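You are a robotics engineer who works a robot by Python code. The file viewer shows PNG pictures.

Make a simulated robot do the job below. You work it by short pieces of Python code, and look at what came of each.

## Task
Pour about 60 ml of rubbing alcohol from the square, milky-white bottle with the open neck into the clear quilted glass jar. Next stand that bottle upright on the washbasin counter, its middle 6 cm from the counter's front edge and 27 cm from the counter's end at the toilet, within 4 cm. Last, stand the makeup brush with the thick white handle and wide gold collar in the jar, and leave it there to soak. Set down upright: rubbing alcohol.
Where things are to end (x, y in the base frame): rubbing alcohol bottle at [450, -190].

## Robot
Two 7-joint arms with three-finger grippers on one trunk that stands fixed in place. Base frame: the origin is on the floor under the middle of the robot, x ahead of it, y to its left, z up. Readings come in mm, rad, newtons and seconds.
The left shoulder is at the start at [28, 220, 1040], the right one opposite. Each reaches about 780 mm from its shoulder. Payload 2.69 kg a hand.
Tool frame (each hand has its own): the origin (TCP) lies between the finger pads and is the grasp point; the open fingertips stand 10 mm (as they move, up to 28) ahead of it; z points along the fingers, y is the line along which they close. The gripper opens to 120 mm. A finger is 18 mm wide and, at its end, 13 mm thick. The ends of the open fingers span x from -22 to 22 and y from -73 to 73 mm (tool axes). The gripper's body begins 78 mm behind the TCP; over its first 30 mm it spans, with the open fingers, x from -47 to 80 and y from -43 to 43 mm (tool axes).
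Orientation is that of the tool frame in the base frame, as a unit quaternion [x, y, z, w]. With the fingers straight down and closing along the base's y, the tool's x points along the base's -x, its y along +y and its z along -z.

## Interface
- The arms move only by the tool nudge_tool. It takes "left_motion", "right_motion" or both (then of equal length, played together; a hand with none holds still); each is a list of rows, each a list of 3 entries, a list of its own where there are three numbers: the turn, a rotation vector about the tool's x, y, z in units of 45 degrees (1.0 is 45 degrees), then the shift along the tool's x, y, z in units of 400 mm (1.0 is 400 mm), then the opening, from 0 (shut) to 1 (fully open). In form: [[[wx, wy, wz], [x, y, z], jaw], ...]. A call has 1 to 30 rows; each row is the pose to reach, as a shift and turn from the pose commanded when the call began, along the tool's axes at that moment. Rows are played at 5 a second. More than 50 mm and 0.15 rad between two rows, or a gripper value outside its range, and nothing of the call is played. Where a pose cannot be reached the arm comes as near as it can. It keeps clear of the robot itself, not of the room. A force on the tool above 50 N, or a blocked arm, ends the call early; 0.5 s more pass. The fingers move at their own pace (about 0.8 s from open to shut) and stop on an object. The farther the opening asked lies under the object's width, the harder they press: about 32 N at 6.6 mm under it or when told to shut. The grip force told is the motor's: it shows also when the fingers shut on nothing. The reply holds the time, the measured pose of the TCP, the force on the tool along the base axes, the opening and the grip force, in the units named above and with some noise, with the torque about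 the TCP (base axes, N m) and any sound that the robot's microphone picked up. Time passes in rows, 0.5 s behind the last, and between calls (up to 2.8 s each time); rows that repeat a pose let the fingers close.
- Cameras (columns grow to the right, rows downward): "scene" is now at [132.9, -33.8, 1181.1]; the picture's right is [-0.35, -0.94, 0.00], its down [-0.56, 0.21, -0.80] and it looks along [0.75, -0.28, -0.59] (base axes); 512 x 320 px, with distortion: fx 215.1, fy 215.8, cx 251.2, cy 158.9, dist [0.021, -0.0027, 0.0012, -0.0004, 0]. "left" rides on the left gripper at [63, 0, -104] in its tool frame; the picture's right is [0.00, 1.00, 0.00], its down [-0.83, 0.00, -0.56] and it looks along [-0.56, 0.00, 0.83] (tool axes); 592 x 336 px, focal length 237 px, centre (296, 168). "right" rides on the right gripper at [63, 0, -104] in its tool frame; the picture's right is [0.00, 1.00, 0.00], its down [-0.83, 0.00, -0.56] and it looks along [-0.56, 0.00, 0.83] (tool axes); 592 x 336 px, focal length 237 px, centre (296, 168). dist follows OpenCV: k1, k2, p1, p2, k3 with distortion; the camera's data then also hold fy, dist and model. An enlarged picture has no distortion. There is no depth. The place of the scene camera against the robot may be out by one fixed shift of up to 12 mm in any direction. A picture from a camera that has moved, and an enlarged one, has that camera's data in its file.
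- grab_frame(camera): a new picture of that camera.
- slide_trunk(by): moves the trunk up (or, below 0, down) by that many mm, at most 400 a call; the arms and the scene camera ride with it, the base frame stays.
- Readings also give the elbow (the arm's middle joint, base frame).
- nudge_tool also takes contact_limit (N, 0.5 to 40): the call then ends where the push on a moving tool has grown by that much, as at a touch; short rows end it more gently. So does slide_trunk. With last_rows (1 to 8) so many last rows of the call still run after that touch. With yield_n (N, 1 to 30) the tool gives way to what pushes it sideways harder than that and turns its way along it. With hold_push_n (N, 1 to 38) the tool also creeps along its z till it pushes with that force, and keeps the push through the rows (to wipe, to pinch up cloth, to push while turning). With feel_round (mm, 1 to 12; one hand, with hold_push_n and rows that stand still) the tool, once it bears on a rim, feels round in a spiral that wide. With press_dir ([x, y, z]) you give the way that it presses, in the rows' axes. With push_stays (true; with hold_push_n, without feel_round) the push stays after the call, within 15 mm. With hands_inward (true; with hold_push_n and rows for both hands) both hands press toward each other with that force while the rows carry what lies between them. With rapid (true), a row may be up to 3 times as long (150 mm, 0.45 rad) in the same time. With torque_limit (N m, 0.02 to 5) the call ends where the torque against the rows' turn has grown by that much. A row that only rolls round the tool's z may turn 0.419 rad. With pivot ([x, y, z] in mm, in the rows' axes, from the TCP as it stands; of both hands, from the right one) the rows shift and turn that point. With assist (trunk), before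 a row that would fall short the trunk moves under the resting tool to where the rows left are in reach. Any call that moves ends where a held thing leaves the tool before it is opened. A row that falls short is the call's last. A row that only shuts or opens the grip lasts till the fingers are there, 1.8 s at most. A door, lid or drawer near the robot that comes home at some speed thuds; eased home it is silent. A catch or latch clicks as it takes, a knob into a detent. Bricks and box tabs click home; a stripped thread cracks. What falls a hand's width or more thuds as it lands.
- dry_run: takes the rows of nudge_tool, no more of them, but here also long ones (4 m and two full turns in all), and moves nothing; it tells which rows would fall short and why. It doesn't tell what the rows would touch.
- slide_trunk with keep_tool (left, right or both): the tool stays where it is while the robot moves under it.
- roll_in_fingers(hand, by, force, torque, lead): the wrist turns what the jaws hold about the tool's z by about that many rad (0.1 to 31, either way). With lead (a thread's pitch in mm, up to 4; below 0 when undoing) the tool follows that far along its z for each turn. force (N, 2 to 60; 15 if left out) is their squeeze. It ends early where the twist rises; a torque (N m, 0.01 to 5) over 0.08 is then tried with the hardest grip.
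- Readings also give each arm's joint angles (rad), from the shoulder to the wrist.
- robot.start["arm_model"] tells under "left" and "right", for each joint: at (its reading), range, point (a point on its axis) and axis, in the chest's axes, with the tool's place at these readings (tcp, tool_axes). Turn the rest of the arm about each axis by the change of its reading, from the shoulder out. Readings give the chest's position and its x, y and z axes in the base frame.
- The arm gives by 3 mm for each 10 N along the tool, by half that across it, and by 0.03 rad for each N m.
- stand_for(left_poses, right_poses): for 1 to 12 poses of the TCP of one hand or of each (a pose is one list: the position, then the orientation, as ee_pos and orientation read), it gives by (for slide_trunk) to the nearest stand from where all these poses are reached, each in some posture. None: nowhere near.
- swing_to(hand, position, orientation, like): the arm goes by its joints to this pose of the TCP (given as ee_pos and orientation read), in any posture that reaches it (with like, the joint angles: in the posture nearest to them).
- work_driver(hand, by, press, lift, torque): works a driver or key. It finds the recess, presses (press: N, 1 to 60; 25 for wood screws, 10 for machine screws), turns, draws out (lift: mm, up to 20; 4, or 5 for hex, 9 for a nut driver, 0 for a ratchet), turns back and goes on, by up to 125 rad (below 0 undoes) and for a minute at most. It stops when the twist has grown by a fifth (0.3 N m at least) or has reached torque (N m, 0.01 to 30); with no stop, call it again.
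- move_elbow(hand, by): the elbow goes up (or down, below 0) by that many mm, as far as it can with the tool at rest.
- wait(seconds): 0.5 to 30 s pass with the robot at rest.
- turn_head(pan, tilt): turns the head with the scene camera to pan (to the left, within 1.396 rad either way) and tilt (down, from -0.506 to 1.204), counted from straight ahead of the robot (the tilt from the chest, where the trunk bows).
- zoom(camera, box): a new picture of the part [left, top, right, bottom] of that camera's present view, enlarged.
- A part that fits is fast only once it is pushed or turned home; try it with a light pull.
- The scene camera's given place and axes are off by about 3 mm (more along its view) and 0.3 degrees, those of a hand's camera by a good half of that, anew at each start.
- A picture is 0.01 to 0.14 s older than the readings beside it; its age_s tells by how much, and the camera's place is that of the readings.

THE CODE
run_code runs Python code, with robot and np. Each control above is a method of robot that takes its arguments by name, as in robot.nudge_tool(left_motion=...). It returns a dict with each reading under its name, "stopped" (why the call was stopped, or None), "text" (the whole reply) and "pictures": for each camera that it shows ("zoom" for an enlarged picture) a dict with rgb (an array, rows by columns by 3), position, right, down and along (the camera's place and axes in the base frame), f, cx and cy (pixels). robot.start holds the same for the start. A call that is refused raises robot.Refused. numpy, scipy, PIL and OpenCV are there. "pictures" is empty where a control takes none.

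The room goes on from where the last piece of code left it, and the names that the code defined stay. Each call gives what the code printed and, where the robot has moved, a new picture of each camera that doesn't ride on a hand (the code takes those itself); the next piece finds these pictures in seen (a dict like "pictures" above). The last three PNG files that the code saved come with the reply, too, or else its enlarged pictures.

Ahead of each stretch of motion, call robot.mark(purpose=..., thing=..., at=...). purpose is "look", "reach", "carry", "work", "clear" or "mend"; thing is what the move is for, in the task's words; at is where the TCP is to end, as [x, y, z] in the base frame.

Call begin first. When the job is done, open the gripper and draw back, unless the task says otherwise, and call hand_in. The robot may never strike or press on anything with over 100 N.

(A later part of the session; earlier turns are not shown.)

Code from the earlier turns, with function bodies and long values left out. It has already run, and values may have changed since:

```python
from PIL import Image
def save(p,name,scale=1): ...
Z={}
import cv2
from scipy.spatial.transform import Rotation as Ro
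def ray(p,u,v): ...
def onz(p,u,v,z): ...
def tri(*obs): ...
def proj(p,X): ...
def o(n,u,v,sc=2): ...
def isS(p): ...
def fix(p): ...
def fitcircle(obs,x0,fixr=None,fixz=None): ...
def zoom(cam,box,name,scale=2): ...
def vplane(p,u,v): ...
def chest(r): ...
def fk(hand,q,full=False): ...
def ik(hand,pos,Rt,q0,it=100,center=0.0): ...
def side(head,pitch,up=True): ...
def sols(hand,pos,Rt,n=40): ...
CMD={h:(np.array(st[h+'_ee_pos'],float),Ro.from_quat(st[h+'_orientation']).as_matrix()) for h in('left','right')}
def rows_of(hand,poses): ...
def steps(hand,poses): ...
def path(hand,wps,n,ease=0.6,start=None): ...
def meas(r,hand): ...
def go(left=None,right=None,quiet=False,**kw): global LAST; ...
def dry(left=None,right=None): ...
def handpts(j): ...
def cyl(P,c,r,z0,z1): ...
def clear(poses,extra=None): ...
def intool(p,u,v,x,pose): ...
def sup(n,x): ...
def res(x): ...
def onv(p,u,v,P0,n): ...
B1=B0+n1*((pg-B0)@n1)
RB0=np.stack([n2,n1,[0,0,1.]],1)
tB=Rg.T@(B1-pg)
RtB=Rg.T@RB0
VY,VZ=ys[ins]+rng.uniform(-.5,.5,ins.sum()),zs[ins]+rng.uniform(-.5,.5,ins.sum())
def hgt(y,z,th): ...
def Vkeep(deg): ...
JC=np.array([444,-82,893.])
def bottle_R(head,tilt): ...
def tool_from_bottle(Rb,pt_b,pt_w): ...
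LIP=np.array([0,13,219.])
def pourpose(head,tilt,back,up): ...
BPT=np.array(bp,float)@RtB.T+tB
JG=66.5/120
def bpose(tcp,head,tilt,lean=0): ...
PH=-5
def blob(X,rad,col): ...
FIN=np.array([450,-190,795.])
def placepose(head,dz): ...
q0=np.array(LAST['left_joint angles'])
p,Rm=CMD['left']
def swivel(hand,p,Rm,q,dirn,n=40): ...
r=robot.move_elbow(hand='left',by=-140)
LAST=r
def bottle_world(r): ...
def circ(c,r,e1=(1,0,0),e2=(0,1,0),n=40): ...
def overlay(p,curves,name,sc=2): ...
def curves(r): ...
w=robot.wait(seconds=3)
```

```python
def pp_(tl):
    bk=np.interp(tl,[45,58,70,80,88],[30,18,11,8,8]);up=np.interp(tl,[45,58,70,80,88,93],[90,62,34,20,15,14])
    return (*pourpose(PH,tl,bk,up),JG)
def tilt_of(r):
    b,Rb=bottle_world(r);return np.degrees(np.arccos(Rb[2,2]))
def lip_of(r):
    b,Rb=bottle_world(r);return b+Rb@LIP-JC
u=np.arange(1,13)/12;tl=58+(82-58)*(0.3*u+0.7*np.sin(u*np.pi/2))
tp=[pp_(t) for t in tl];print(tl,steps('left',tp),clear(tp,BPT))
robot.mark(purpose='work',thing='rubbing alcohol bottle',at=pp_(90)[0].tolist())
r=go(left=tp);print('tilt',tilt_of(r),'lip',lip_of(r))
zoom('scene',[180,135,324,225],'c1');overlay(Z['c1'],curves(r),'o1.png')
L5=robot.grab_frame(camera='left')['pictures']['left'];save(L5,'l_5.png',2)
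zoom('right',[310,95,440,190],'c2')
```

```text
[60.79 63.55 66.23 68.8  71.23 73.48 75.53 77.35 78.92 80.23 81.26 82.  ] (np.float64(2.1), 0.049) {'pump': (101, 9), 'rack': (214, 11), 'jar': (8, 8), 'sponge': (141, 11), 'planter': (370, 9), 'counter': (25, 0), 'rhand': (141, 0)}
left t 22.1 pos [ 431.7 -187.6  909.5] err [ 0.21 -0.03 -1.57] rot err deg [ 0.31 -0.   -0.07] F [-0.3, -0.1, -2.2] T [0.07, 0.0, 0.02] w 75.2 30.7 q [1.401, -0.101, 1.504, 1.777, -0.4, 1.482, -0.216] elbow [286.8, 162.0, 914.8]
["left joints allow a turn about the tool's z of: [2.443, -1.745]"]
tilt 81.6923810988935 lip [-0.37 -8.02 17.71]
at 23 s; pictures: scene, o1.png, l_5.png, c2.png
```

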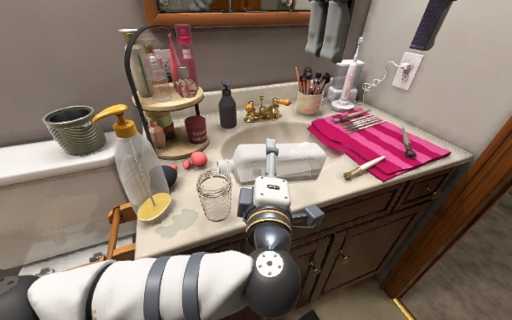

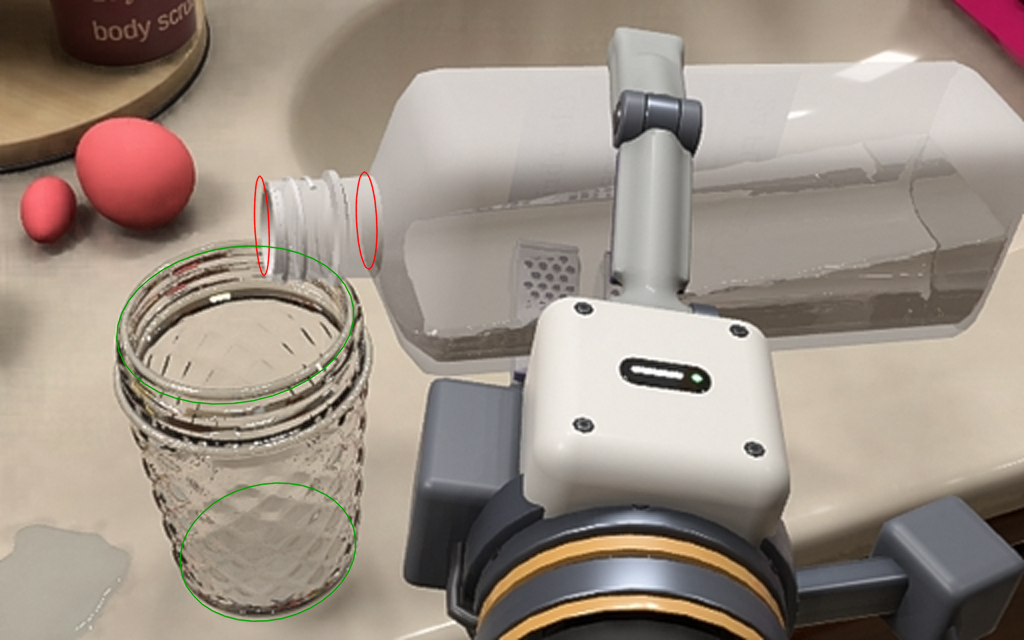

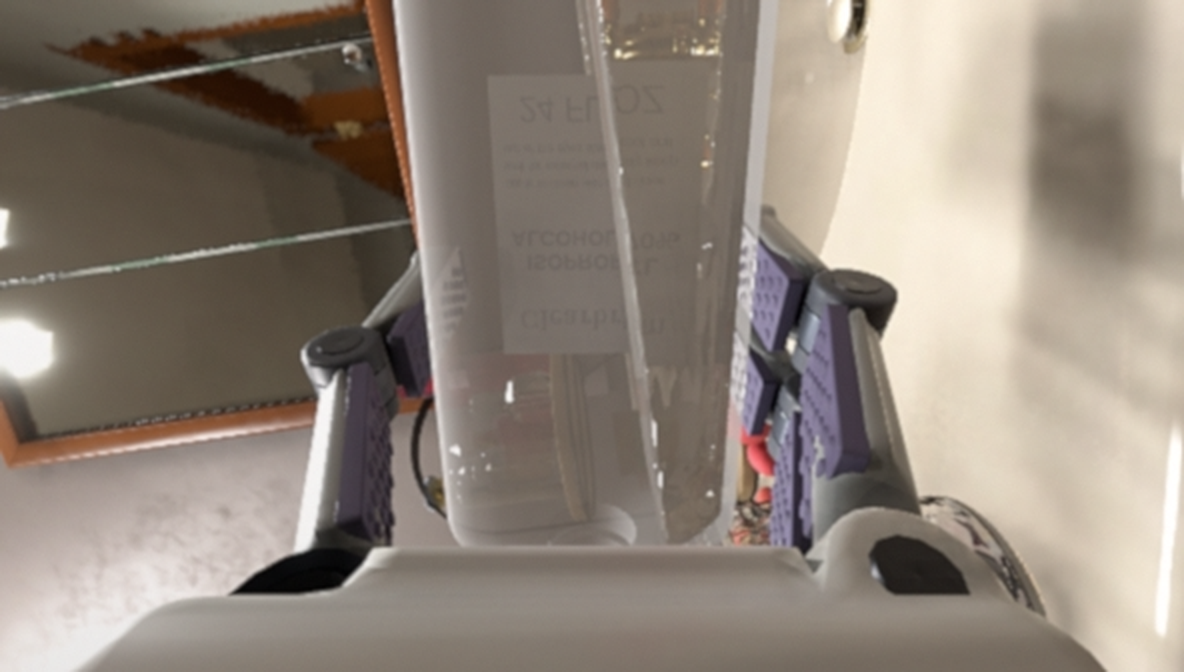

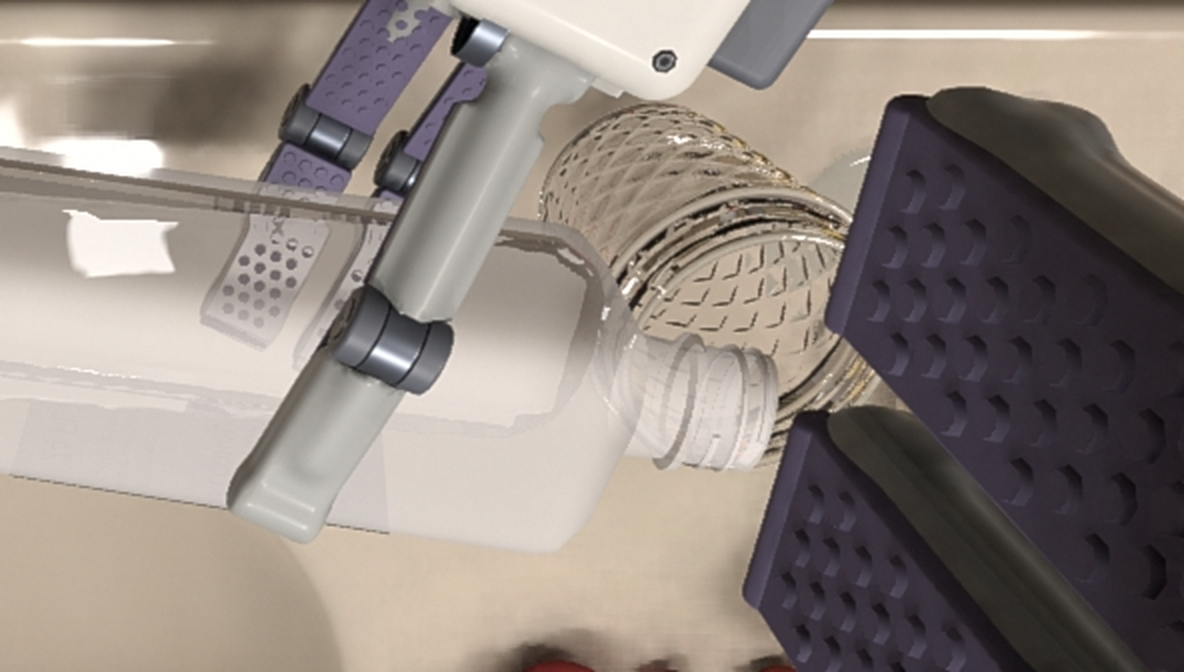

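```python
zoom('left',[250,0,420,96],'d1')
zoom('left',[250,90,420,186],'d2')
zoom('left',[250,180,420,276],'d3')
def vol_from(p,pts,r,xb=-26.7,sc=2):
    b,Rb=bottle_world(r);out=[]
    H=(Rb[2,1]*VY+Rb[2,2]*VZ)+b[2]
    for u,v in pts:
        P=onv(p,(u+.5)/sc-.5,(v+.5)/sc-.5,b+Rb[:,0]*xb,Rb[:,0]);pb=Rb.T@(P-b)
        out.append((pb.round(1).tolist(),round(P[2],1),round((H<P[2]).sum()/1000,1)))
    return out
for x in vol_from(L5,[(600,20),(612,150),(630,260),(647,400),(660,490)],r): print(x)
b,Rb=bottle_world(r);print('lip z',(b+Rb@[0,11.5,219])[2],'cam z',L5['position'])
```

```text
([-26.7, 0.9, 63.1], np.float64(900.2), np.float64(273.9))
([-26.7, 3.2, 84.6], np.float64(901.0), np.float64(281.8))
([-26.7, 7.0, 105.3], np.float64(900.2), np.float64(274.3))
([-26.7, 11.3, 135.6], np.float64(900.4), np.float64(275.6))
([-26.7, 14.9, 158.1], np.float64(900.0), np.float64(272.0))
lip z 912.1924662697356 cam z [ 310.7 -204.3  905.9]
at 23 s; pictures: d1.png, d2.png, d3.png
```

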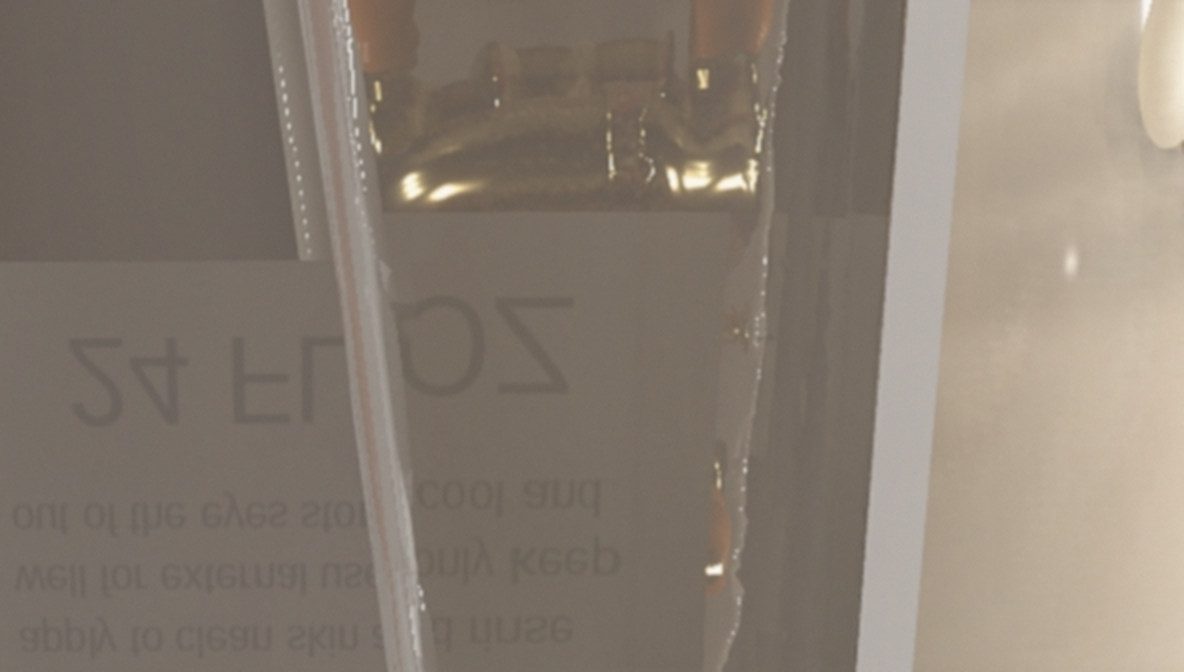

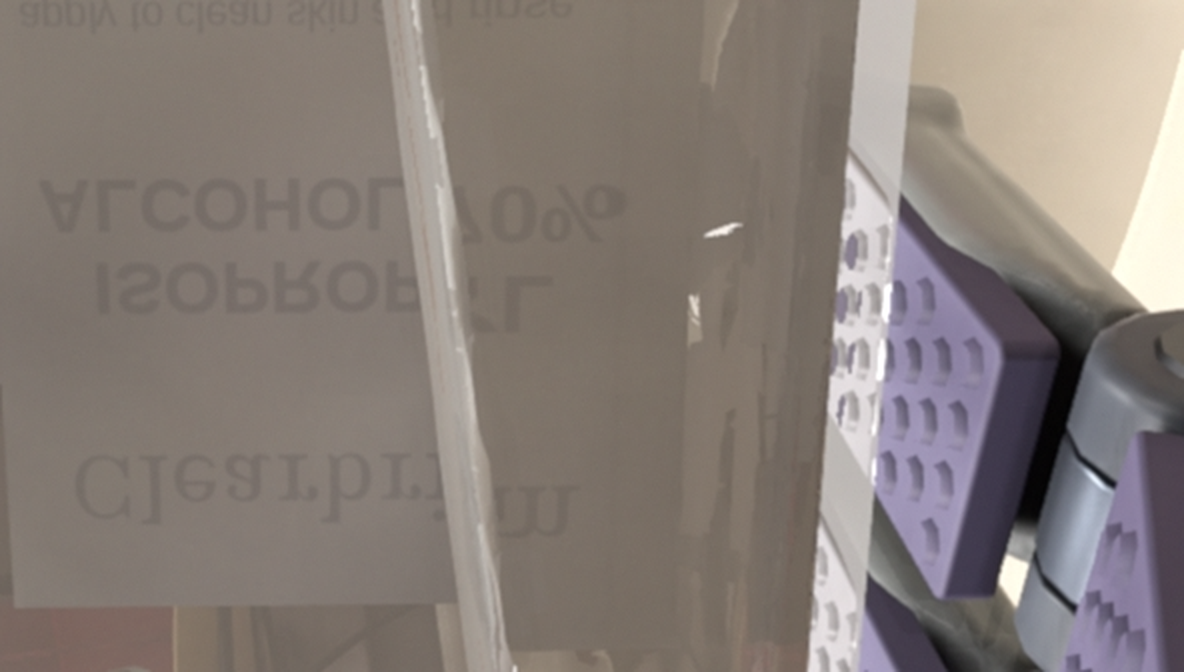

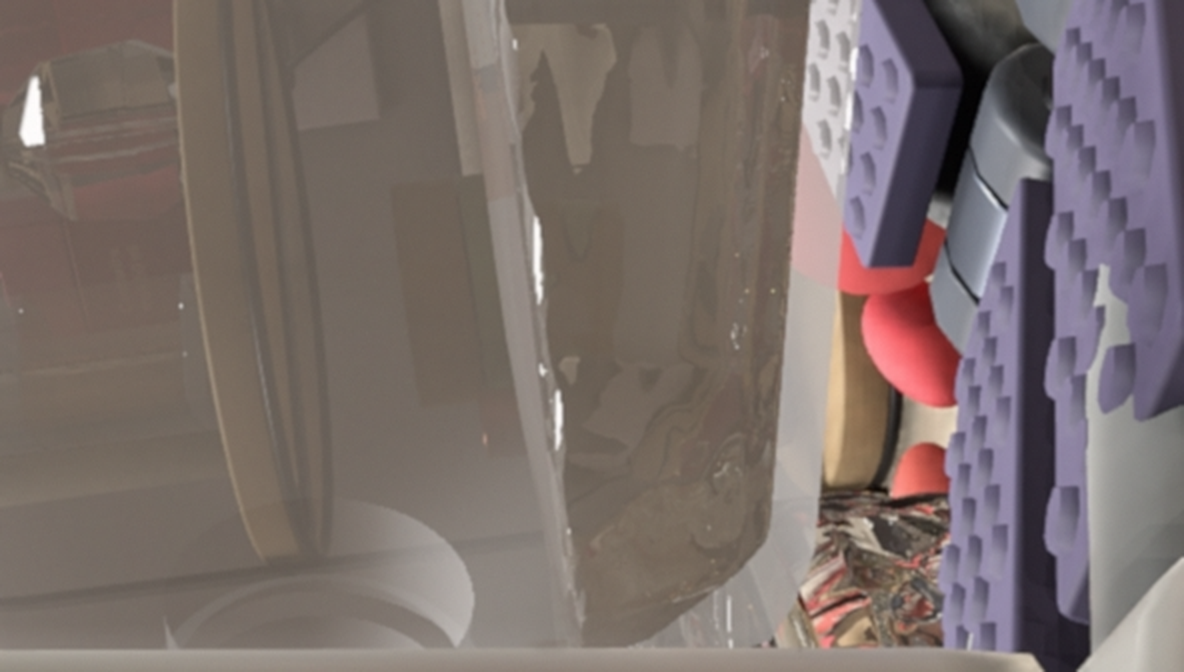

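```python
def pp_(tl):
    bk=np.interp(tl,[45,58,70,80,88],[30,18,11,8,6]);up=np.interp(tl,[45,58,70,80,88,93],[90,62,34,20,16,15])
    return (*pourpose(PH,tl,bk,up),JG)
u=np.arange(1,11)/10;tl=82+(88.8-82)*np.sin(u*np.pi/2)
r=go(left=[pp_(t) for t in tl]);print('tilt',tilt_of(r),'lip',lip_of(r))
def look(tag):
    a=robot.zoom(camera='scene',box=[180,145,308,225])['pictures']['zoom'];a=fix(a)
    b=robot.zoom(camera='left',box=[250,90,420,186])['pictures']['zoom']
    Z['s'+tag]=a;Z['l'+tag]=b;save(a,'s'+tag+'.png',2);save(b,'l'+tag+'.png',2)
look('p1')
zoom('right',[340,105,440,175],'rp1')
```

```text
left t 25.2 pos [ 431.3 -184.7  919.1] err [-0.42  0.27 -0.7 ] rot err deg [ 0.32  0.07 -0.14] F [0.4, -0.5, -2.6] T [0.04, 0.02, -0.01] w 75.2 30.7 q [1.379, -0.089, 1.524, 1.792, -0.45, 1.468, -0.124] elbow [284.1, 162.3, 907.3]
["left joints allow a turn about the tool's z of: [2.618, -1.745]"]
tilt 88.49267466925755 lip [-0.71 -5.68 15.66]
at 26 s; pictures: scene, sp1.png, lp1.png, rp1.png
```

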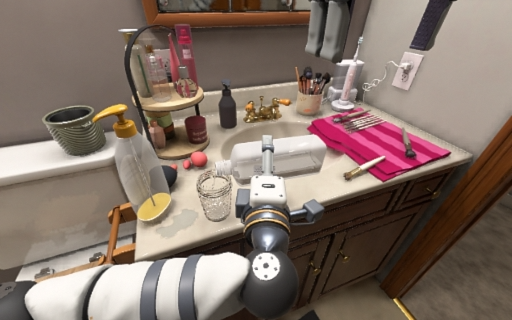

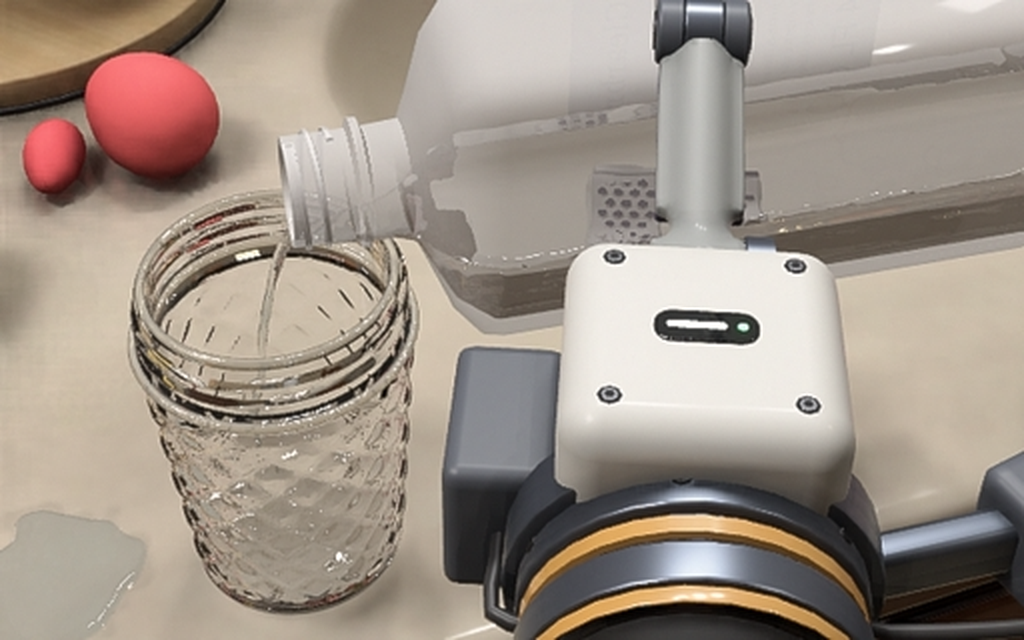

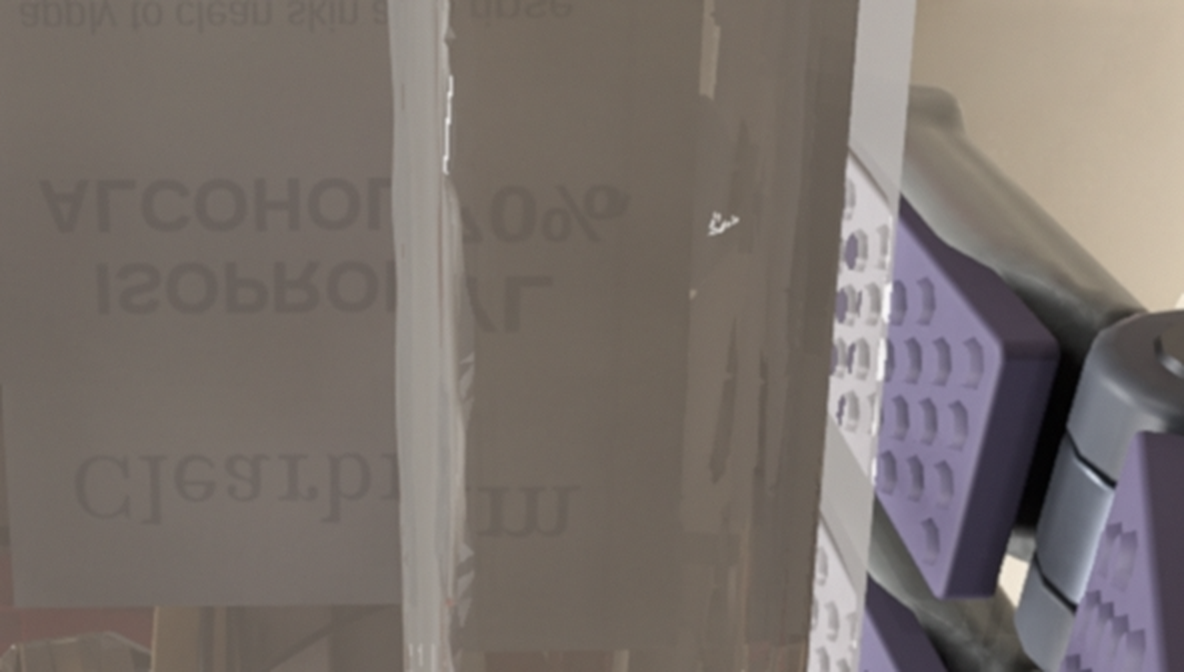

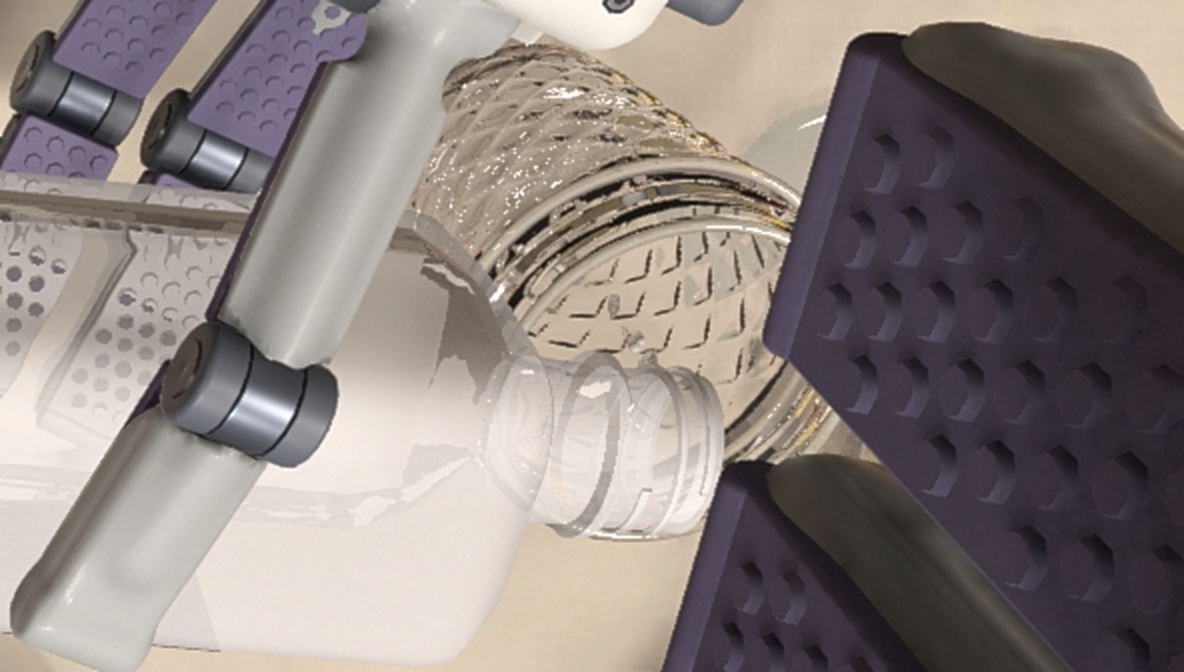

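```python
rA=r
print('ref near',[x[2] for x in vol_from(Z['d2'],[(420,20),(448,200),(478,450),(505,640)],{'left_ee_pos':[431.7,-187.6,909.5],'left_orientation':Ro.from_matrix(Ro.from_rotvec(np.radians([0.31,0,-0.07])).as_matrix()@tp[-1][1]).as_quat()})])
print('p1 near',[x[2] for x in vol_from(Z['lp1'],[(452,20),(455,200),(466,450),(462,640)],rA)],'far',[x[2] for x in vol_from(Z['lp1'],[(390,20),(394,200),(399,450),(403,640)],rA,26.7)])
r=go(left=[pp_(t) for t in(89.3,89.8,90.2,90.3,90.3,90.3,90.3,90.3)]);print('tilt',tilt_of(r),'lip',lip_of(r));rB=r
look('p2')
```

```text
ref near [np.float64(273.7), np.float64(270.7), np.float64(271.4), np.float64(269.5)]
p1 near [np.float64(247.1), np.float64(246.0), np.float64(240.3), np.float64(243.2)] far [np.float64(261.9), np.float64(260.8), np.float64(259.7), np.float64(258.7)]
left t 30.6 pos [ 430.6 -184.3  922.3] err [-1.15  0.35  0.25] rot err deg [ 0.24 -0.03 -0.08] F [0.0, -0.3, -2.5] T [0.04, -0.02, 0.0] w 75.2 30.6 q [1.375, -0.089, 1.529, 1.792, -0.461, 1.464, -0.103] elbow [282.0, 164.9, 906.8]
["left joints allow a turn about the tool's z of: [2.618, -1.745]"]
tilt 90.06223046451196 lip [-1.53 -5.59 16.19]
at 31 s; pictures: scene, sp2.png, lp2.png
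```

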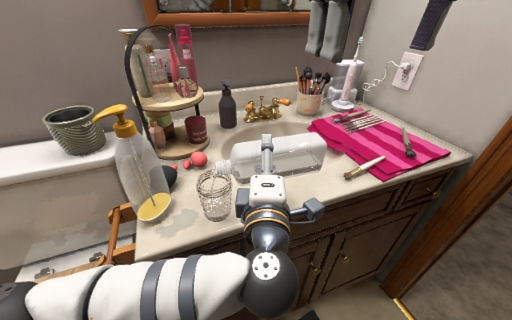

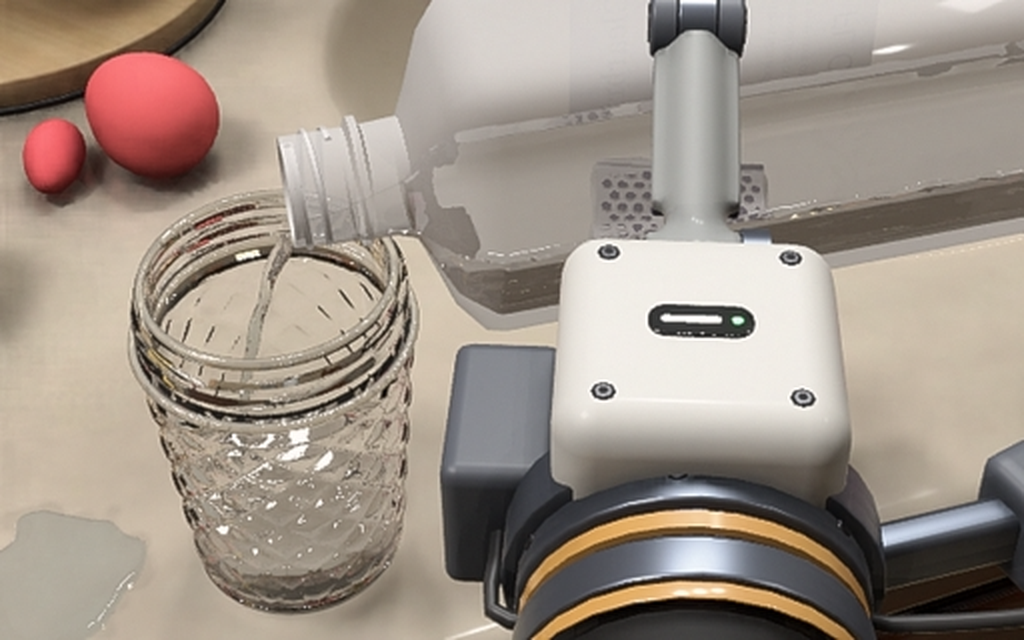

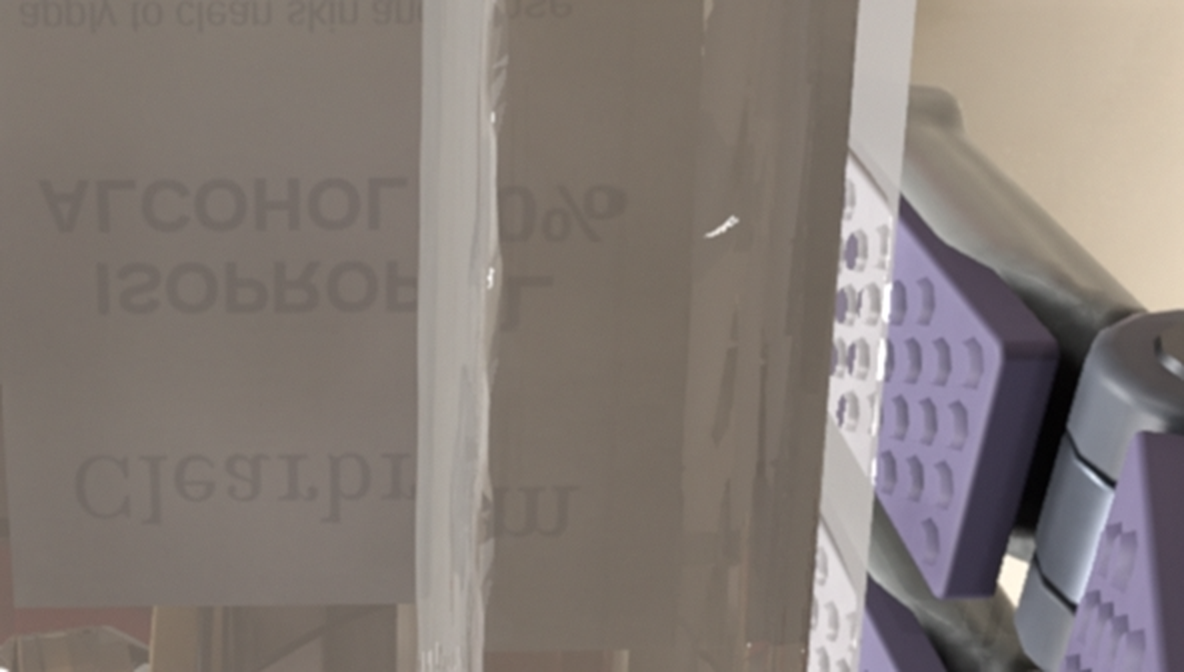

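```python
vy,vz=VY[::10],VZ[::10]
def far_edge(p):
    g=p['rgb'].astype(float).mean(2);out=[]
    for a,b in((25,80),(170,215),(270,295)):
        pr=g[a:b].mean(0);d=pr[2:]-pr[:-2];i=175+np.argmax(d[175:270]);w=np.clip(d[i-2:i+3],0,None)
        out.append((1+(w@np.arange(i-2,i+3))/w.sum(),(a+b-1)/2))
    return out
def vfar(p,r):
    b,Rb=bottle_world(r);H=Rb[2,1]*vy+Rb[2,2]*vz+b[2];vs=[]
    for u,v in far_edge(p):
        P=onv(p,u,v,b+Rb[:,0]*26.7,Rb[:,0]);vs.append((H<P[2]).sum()/100)
    return np.array(vs)
v1=vfar(Z['lp1'],rA);v2=vfar(Z['lp2'],rB);print(v1,v2,far_edge(Z['lp1']),far_edge(Z['lp2']))
log=[];cur=90.3;r=rB
for k in range(12):
    p=robot.zoom(camera='left',box=[250,90,420,186])['pictures']['zoom']
    vs=vfar(p,r);est=2+np.median(v1-vs);log.append((r['time'],round(tilt_of(r),2),vs.round(),round(est,1)));Z['lq%d'%k]=p
    if est>=56 or np.ptp(v1-vs)>25: break
    cur=min(cur+0.2,91.3)
    r=go(left=[pp_(cur)]*2,quiet=True)
for l in log: print(l)
Z['sp3']=fix(robot.zoom(camera='scene',box=[180,145,308,225])['pictures']['zoom'])
r=go(left=[pp_(t) for t in(88.5,86,84,82.8,82.2,82,82)]);print('tilt',tilt_of(r),'lip',lip_of(r))
w=robot.wait(seconds=3);print([l for l in w['text'].split('\n') if 'mean' in l],w['left_ft_torque']);rC=w
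save(Z['sp3'],'sp3.png',2)
look('p4')
```

```text
[260.82 262.52 259.15] [238.09 237.72 237.4 ] [(np.float64(195.95886377414047), 52.0), (np.float64(197.295872540633), 192.0), (np.float64(200.4264451367255), 282.0)] [(np.float64(210.3257042253521), 52.0), (np.float64(208.49255594187395), 192.0), (np.float64(207.334082517258), 282.0)]
(30.6, np.float64(90.06), array([217., 216., 219.]), np.float64(45.6))
(34.0, np.float64(90.06), array([215., 215., 215.]), np.float64(47.9))
(34.5, np.float64(90.43), array([208., 207., 207.]), np.float64(54.5))
(35.0, np.float64(91.1), array([240., 234., 229.]), np.float64(30.5))
(35.5, np.float64(91.1), array([145., 231., 229.]), np.float64(33.6))
left t 37.0 pos [ 431.5 -185.7  909.6] err [-0.03  1.37 -1.72] rot err deg [ 0.04  0.11 -0.13] F [0.0, 0.6, -2.3] T [0.09, -0.02, -0.03] w 75.2 31.0 q [1.408, -0.098, 1.497, 1.782, -0.394, 1.485, -0.204] elbow [286.6, 163.3, 916.0]
["left joints allow a turn about the tool's z of: [2.443, -1.745]"]
tilt 81.96677143017158 lip [-0.46 -6.12 17.33]
['left_mean force: [0.04, -0.08, -2.16]', 'right_mean force: [0.09, -0.02, -0.04]'] [0.07, -0.03, 0.0]
at 40 s; pictures: scene, sp3.png, sp4.png, lp4.png
```

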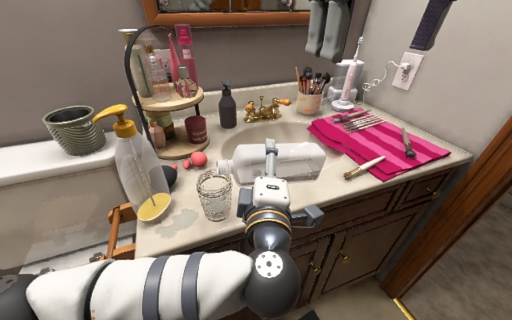

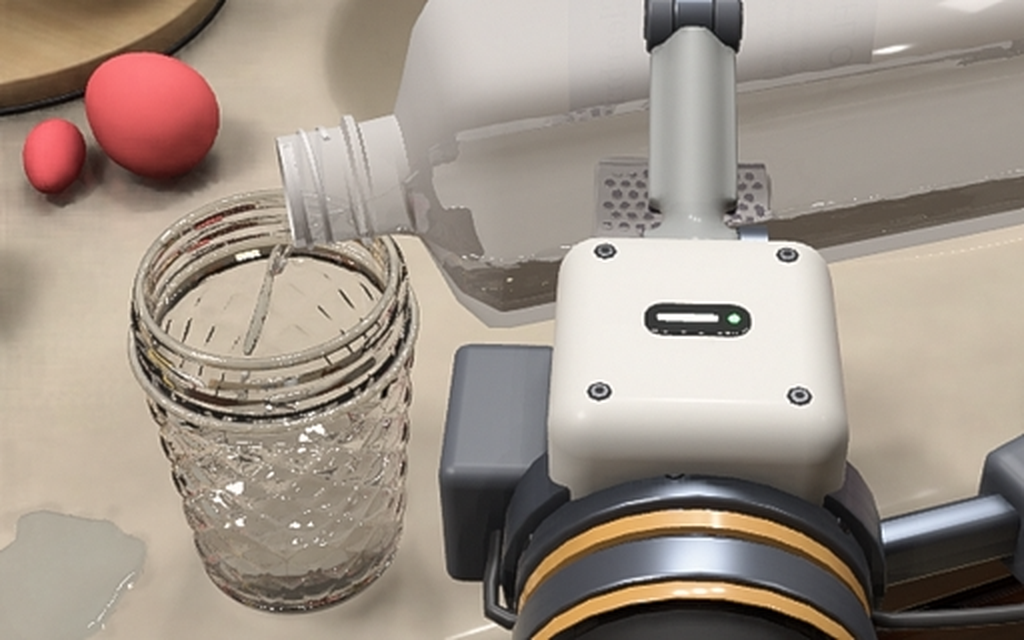

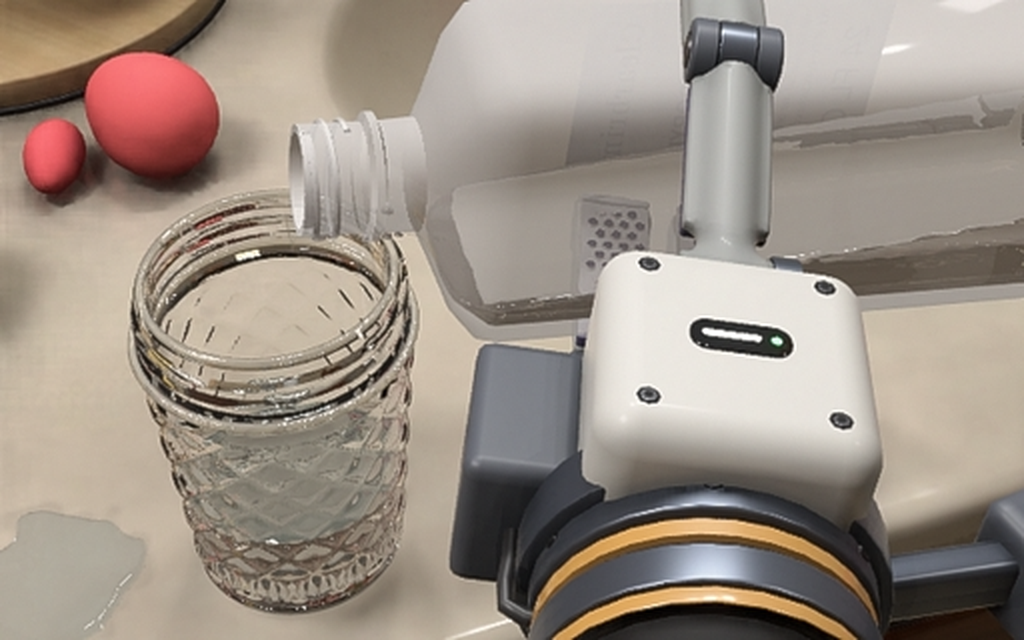

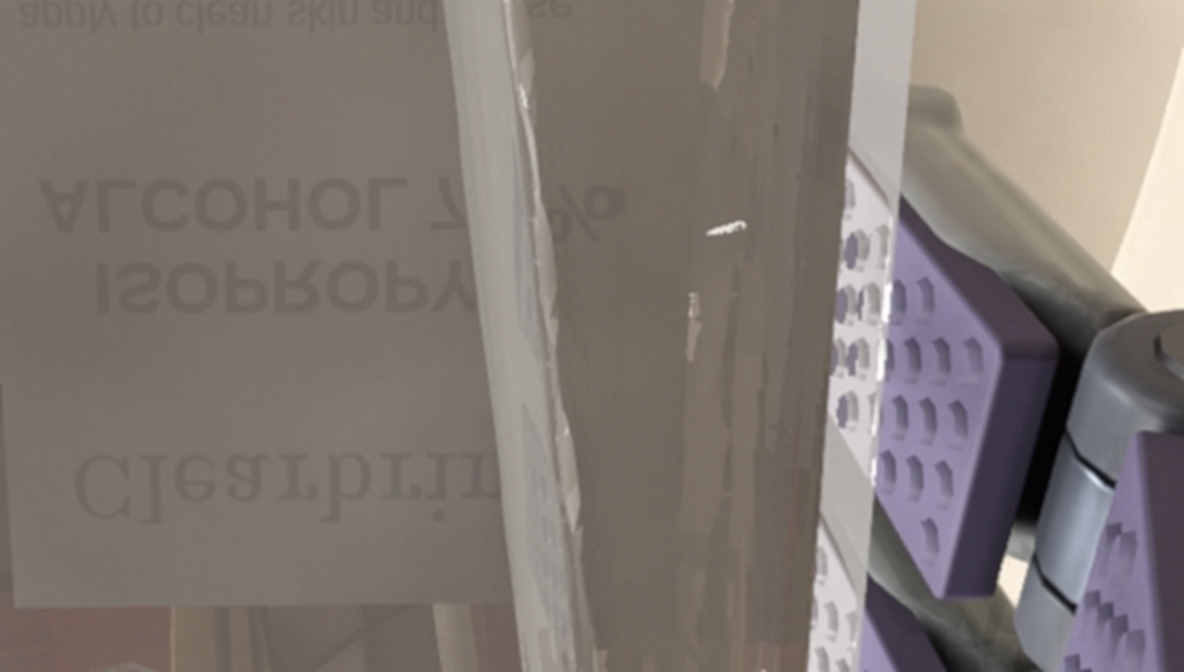

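```python
rRef={'left_ee_pos':[431.7,-187.6,909.5],'left_orientation':Ro.from_matrix(Ro.from_rotvec(np.radians([0.31,0,-0.07])).as_matrix()@tp[-1][1]).as_quat()}
print('far ref',[x[2] for x in vol_from(Z['d2'],[(387,20),(408,200),(437,450),(465,640)],rRef,26.7)])
print('far now',[x[2] for x in vol_from(Z['lp4'],[(448,20),(468,200),(498,450),(522,640)],rC,26.7)])
print('near now',[x[2] for x in vol_from(Z['lp4'],[(522,20),(545,200),(575,450),(592,640)],rC)])
p=zoom('scene',[175,175,260,228],'j1')
overlay(p,[(circ([443.5,-82,z],27.5),c) for z,c in((801,(0,0,255)),(820,(255,0,0)),(830,(0,150,0)))],'j1o.png')
zoom('right',[350,100,430,160],'j2')
for i in range(4):
    print([round(float(v),1) for v in [0]][0],end='')
for nm,q in(('L',(131,330)),('R',(418,310)),('L',(160,450)),('R',(409,440)),('L',(190,530)),('R',(403,530))):
    n,cc=vplane(*o('sp4',*q));oo,d=ray(*o('sp4',*q));c=JC[:2];t=((c-oo[:2])@d[:2])/(d[:2]@d[:2]);print(nm,round(cc-n@c,1),round(oo[2]+t*d[2]))
```

```text
far ref [np.float64(269.9), np.float64(272.1), np.float64(275.6), np.float64(272.9)]
far now [np.float64(232.4), np.float64(233.1), np.float64(232.1), np.float64(230.3)]
near now [np.float64(232.1), np.float64(229.9), np.float64(227.5), np.float64(229.0)]
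0.00.00.00.0L 33.3 887
R -36.2 879
L 32.3 844
R -31.4 832
L 28.8 812
R -27.8 796
at 40 s; pictures: j1.png, j1o.png, j2.png
```

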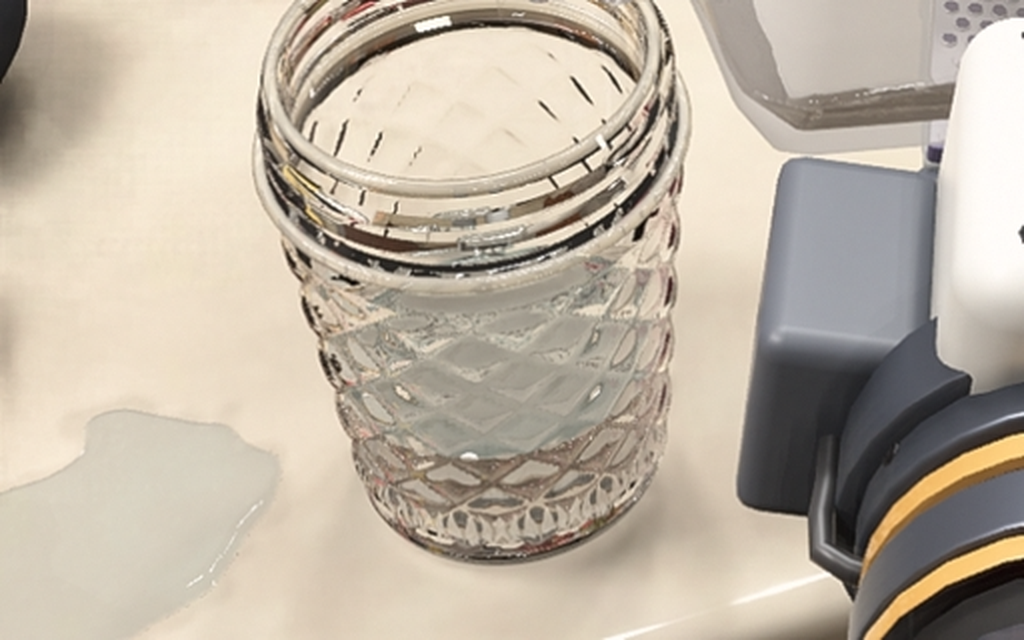

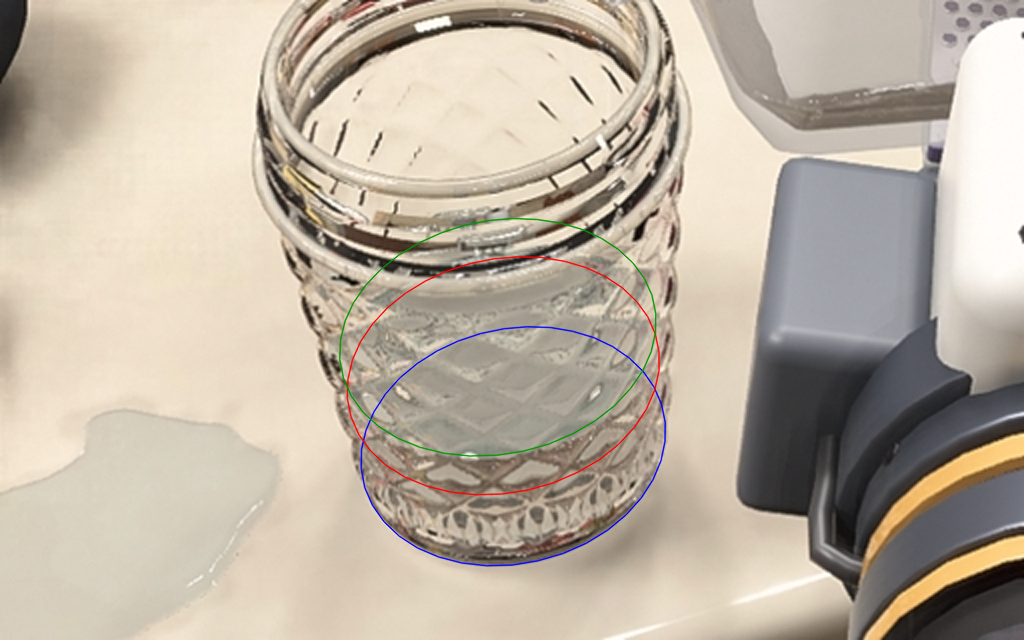

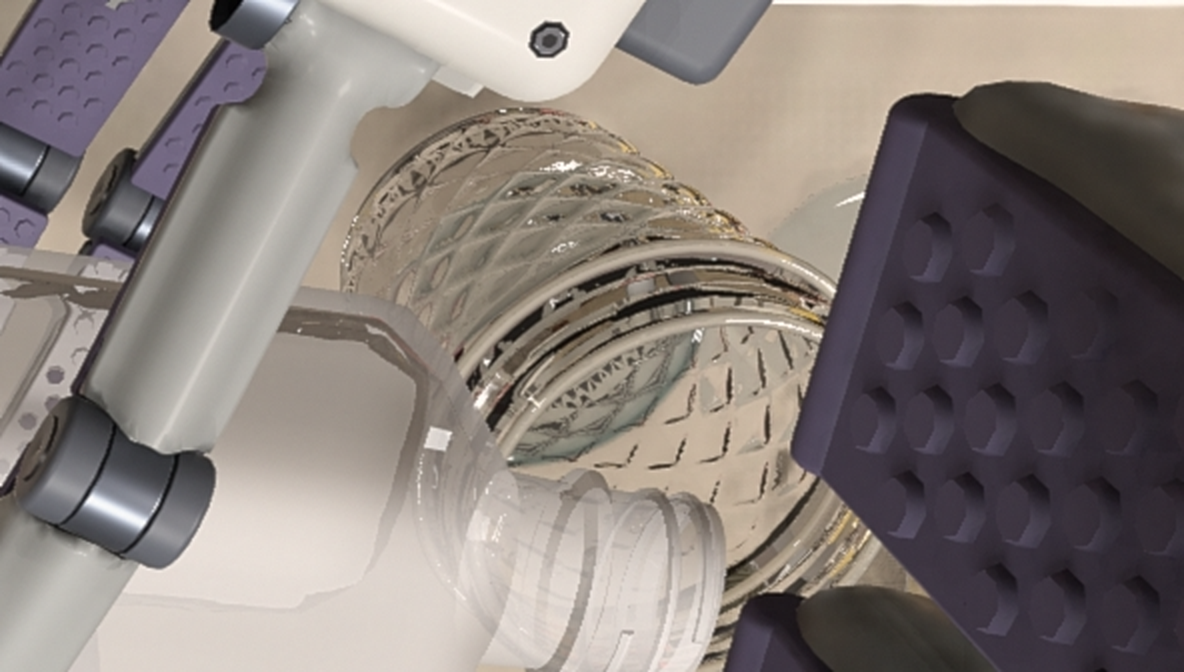

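```python
def camT(p): return np.array(p['position'],float),np.stack([p['right'],p['down'],p['along']],1)
c0,Rc0=camT(Z['a5']);tCB=Rc0.T@(B1-c0);RCB=Rc0.T@RB0
def vol2(p,pts,xb,sc=2):
    c,Rc=camT(p);b=c+Rc@tCB;Rb=Rc@RCB;H=Rb[2,1]*VY+Rb[2,2]*VZ+b[2];out=[]
    for u,v in pts:
        P=onv(p,(u+.5)/sc-.5,(v+.5)/sc-.5,b+Rb[:,0]*xb,Rb[:,0]);out.append((H<P[2]).sum()/1000)
    return np.round(out,1),round(np.degrees(np.arccos(Rb[2,2])),2)
print('ref far',vol2(Z['d2'],[(387,20),(408,200),(437,450),(465,640)],26.7),'near',vol2(Z['d2'],[(420,20),(448,200),(478,450),(505,640)],-26.7))
print('now far',vol2(Z['lp4'],[(448,20),(468,200),(498,450),(522,640)],26.7),'near',vol2(Z['lp4'],[(522,20),(545,200),(575,450),(592,640)],-26.7))
print('p1 far',vol2(Z['lp1'],[(390,20),(394,200),(399,450),(403,640)],26.7),'near',vol2(Z['lp1'],[(452,20),(455,200),(466,450),(462,640)],-26.7))
print('p2 far',vol2(Z['lp2'],[(422,20),(421,200),(417,450),(417,640)],26.7))
for k in range(5): print(k,vol2(Z['lq%d'%k],far_edge(Z['lq%d'%k]),26.7,1))
# jar level: far edge seen straight through the mouth, near edge through the wall
obs=[o('j2',*q) for q in[(520,462),(570,455),(620,430),(665,395),(692,360)]]+[o('j1',*q) for q in[(400,437),(470,457),(540,452),(600,425)]]+[o('j2',*q) for q in[(440,235),(480,200),(530,178)]]
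print(fitcircle(obs,[444,-82,830,27]))
```

```text
ref far (array([252.9, 255.1, 258.5, 255.9]), np.float64(81.78)) near (array([256.6, 253.7, 254.4, 252.5]), np.float64(81.78))
now far (array([202.9, 203.6, 202.7, 200.8]), np.float64(82.13)) near (array([202.7, 200.4, 198. , 199.5]), np.float64(82.13))
p1 far (array([256.1, 255.1, 254. , 253.1]), np.float64(88.62)) near (array([241.4, 240.3, 234.7, 237.7]), np.float64(88.62))
p2 far (array([229.8, 228.4, 228.8, 226.2]), np.float64(90.12))
0 (array([208.6, 207.7, 209.9]), np.float64(90.12))
1 (array([207.6, 207.7, 208.2]), np.float64(90.12))
2 (array([210.8, 209.2, 209.3]), np.float64(90.57))
3 (array([209.4, 203.9, 198.5]), np.float64(91.06))
4 (array([132.2, 216.5, 214.4]), np.float64(91.08))
(array([440.9, -82. , 831.4,  26.7]), array([ 0.1,  0.3, -0.3,  0. ,  0.2, -0.4, -0.2,  0.5,  0.8, -0.6, -0.2, -0.2]))
at 40 s; pictures: none, as the robot has not moved
```

```python
FH=-3
pf=placepose(FH,7)
wp=[pp_(68),bpose([436,-190,928],-4.5,50),bpose([443,-190,940],-3.5,24),bpose(pf[0]+[0,0,9],FH,5),pf]
cp=path('left',wp,18,ease=0.7)
print(steps('left',cp),clear(cp,BPT))
for p,Rm,j in cp:
    c=clear([(p,Rm,j)],BPT);print(p.round(),round(np.degrees(np.arccos((Rm@RtB)[2,2]))),c['jar'][0],c['counter'][0],end=' | ')
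rr=dry(left=cp);c=clear(cp,BPT)
if 'every row is in reach' in rr['text'] and c['jar'][0]>=6 and c['counter'][0]>=5:
    robot.mark(purpose='carry',thing='rubbing alcohol bottle',at=placepose(FH,0)[0].tolist())
    r=go(left=cp);print(tilt_of(r),bottle_world(r)[0])
    zoom('left',[200,10,400,123],'e1')
    zoom('scene',[170,115,346,225],'e2')
```

```text
(np.float64(8.9), 0.107) {'pump': (101, 0), 'rack': (205, 14), 'jar': (8, 1), 'sponge': (141, 0), 'planter': (370, 0), 'counter': (7, 17), 'rhand': (70, 12)}
[ 431. -187.  910.] 80 8 57 | [ 431. -188.  908.] 77 8 50 | [ 431. -188.  908.] 74 8 42 | [ 431. -189.  907.] 69 11 34 | [ 432. -189.  909.] 64 12 27 | [ 433. -190.  916.] 59 18 26 | [ 435. -190.  925.] 53 21 27 | [ 437. -190.  930.] 47 24 24 | [ 438. -190.  934.] 41 31 22 | [ 440. -190.  937.] 35 33 21 | [ 442. -190.  939.] 29 36 20 | [ 443. -190.  940.] 23 35 18 | [ 445. -190.  939.] 18 34 17 | [ 446. -190.  937.] 13 32 15 | [ 447. -190.  935.] 8 30 14 | [ 447. -190.  932.] 5 29 13 | [ 447. -190.  928.] 2 26 10 | [ 447. -190.  924.] 0 25 7 | every row is in reach
left t 44.1 pos [ 444.7 -189.7  922.4] err [-2.04  0.13 -1.2 ] rot err deg [ 0.22 -0.09 -0.05] F [0.1, 0.0, -2.5] T [-0.05, 0.03, -0.02] w 75.2 31.8 q [1.824, -0.389, 1.421, 1.477, 0.332, 1.758, -1.361] elbow [289.6, 83.4, 1026.9]
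["left joints allow a turn about the tool's z of: [1.745, -4.887]"]
0.23786361337253123 [ 448.14 -189.4   800.81]
at 44 s; pictures: scene, e1.png, e2.png
```

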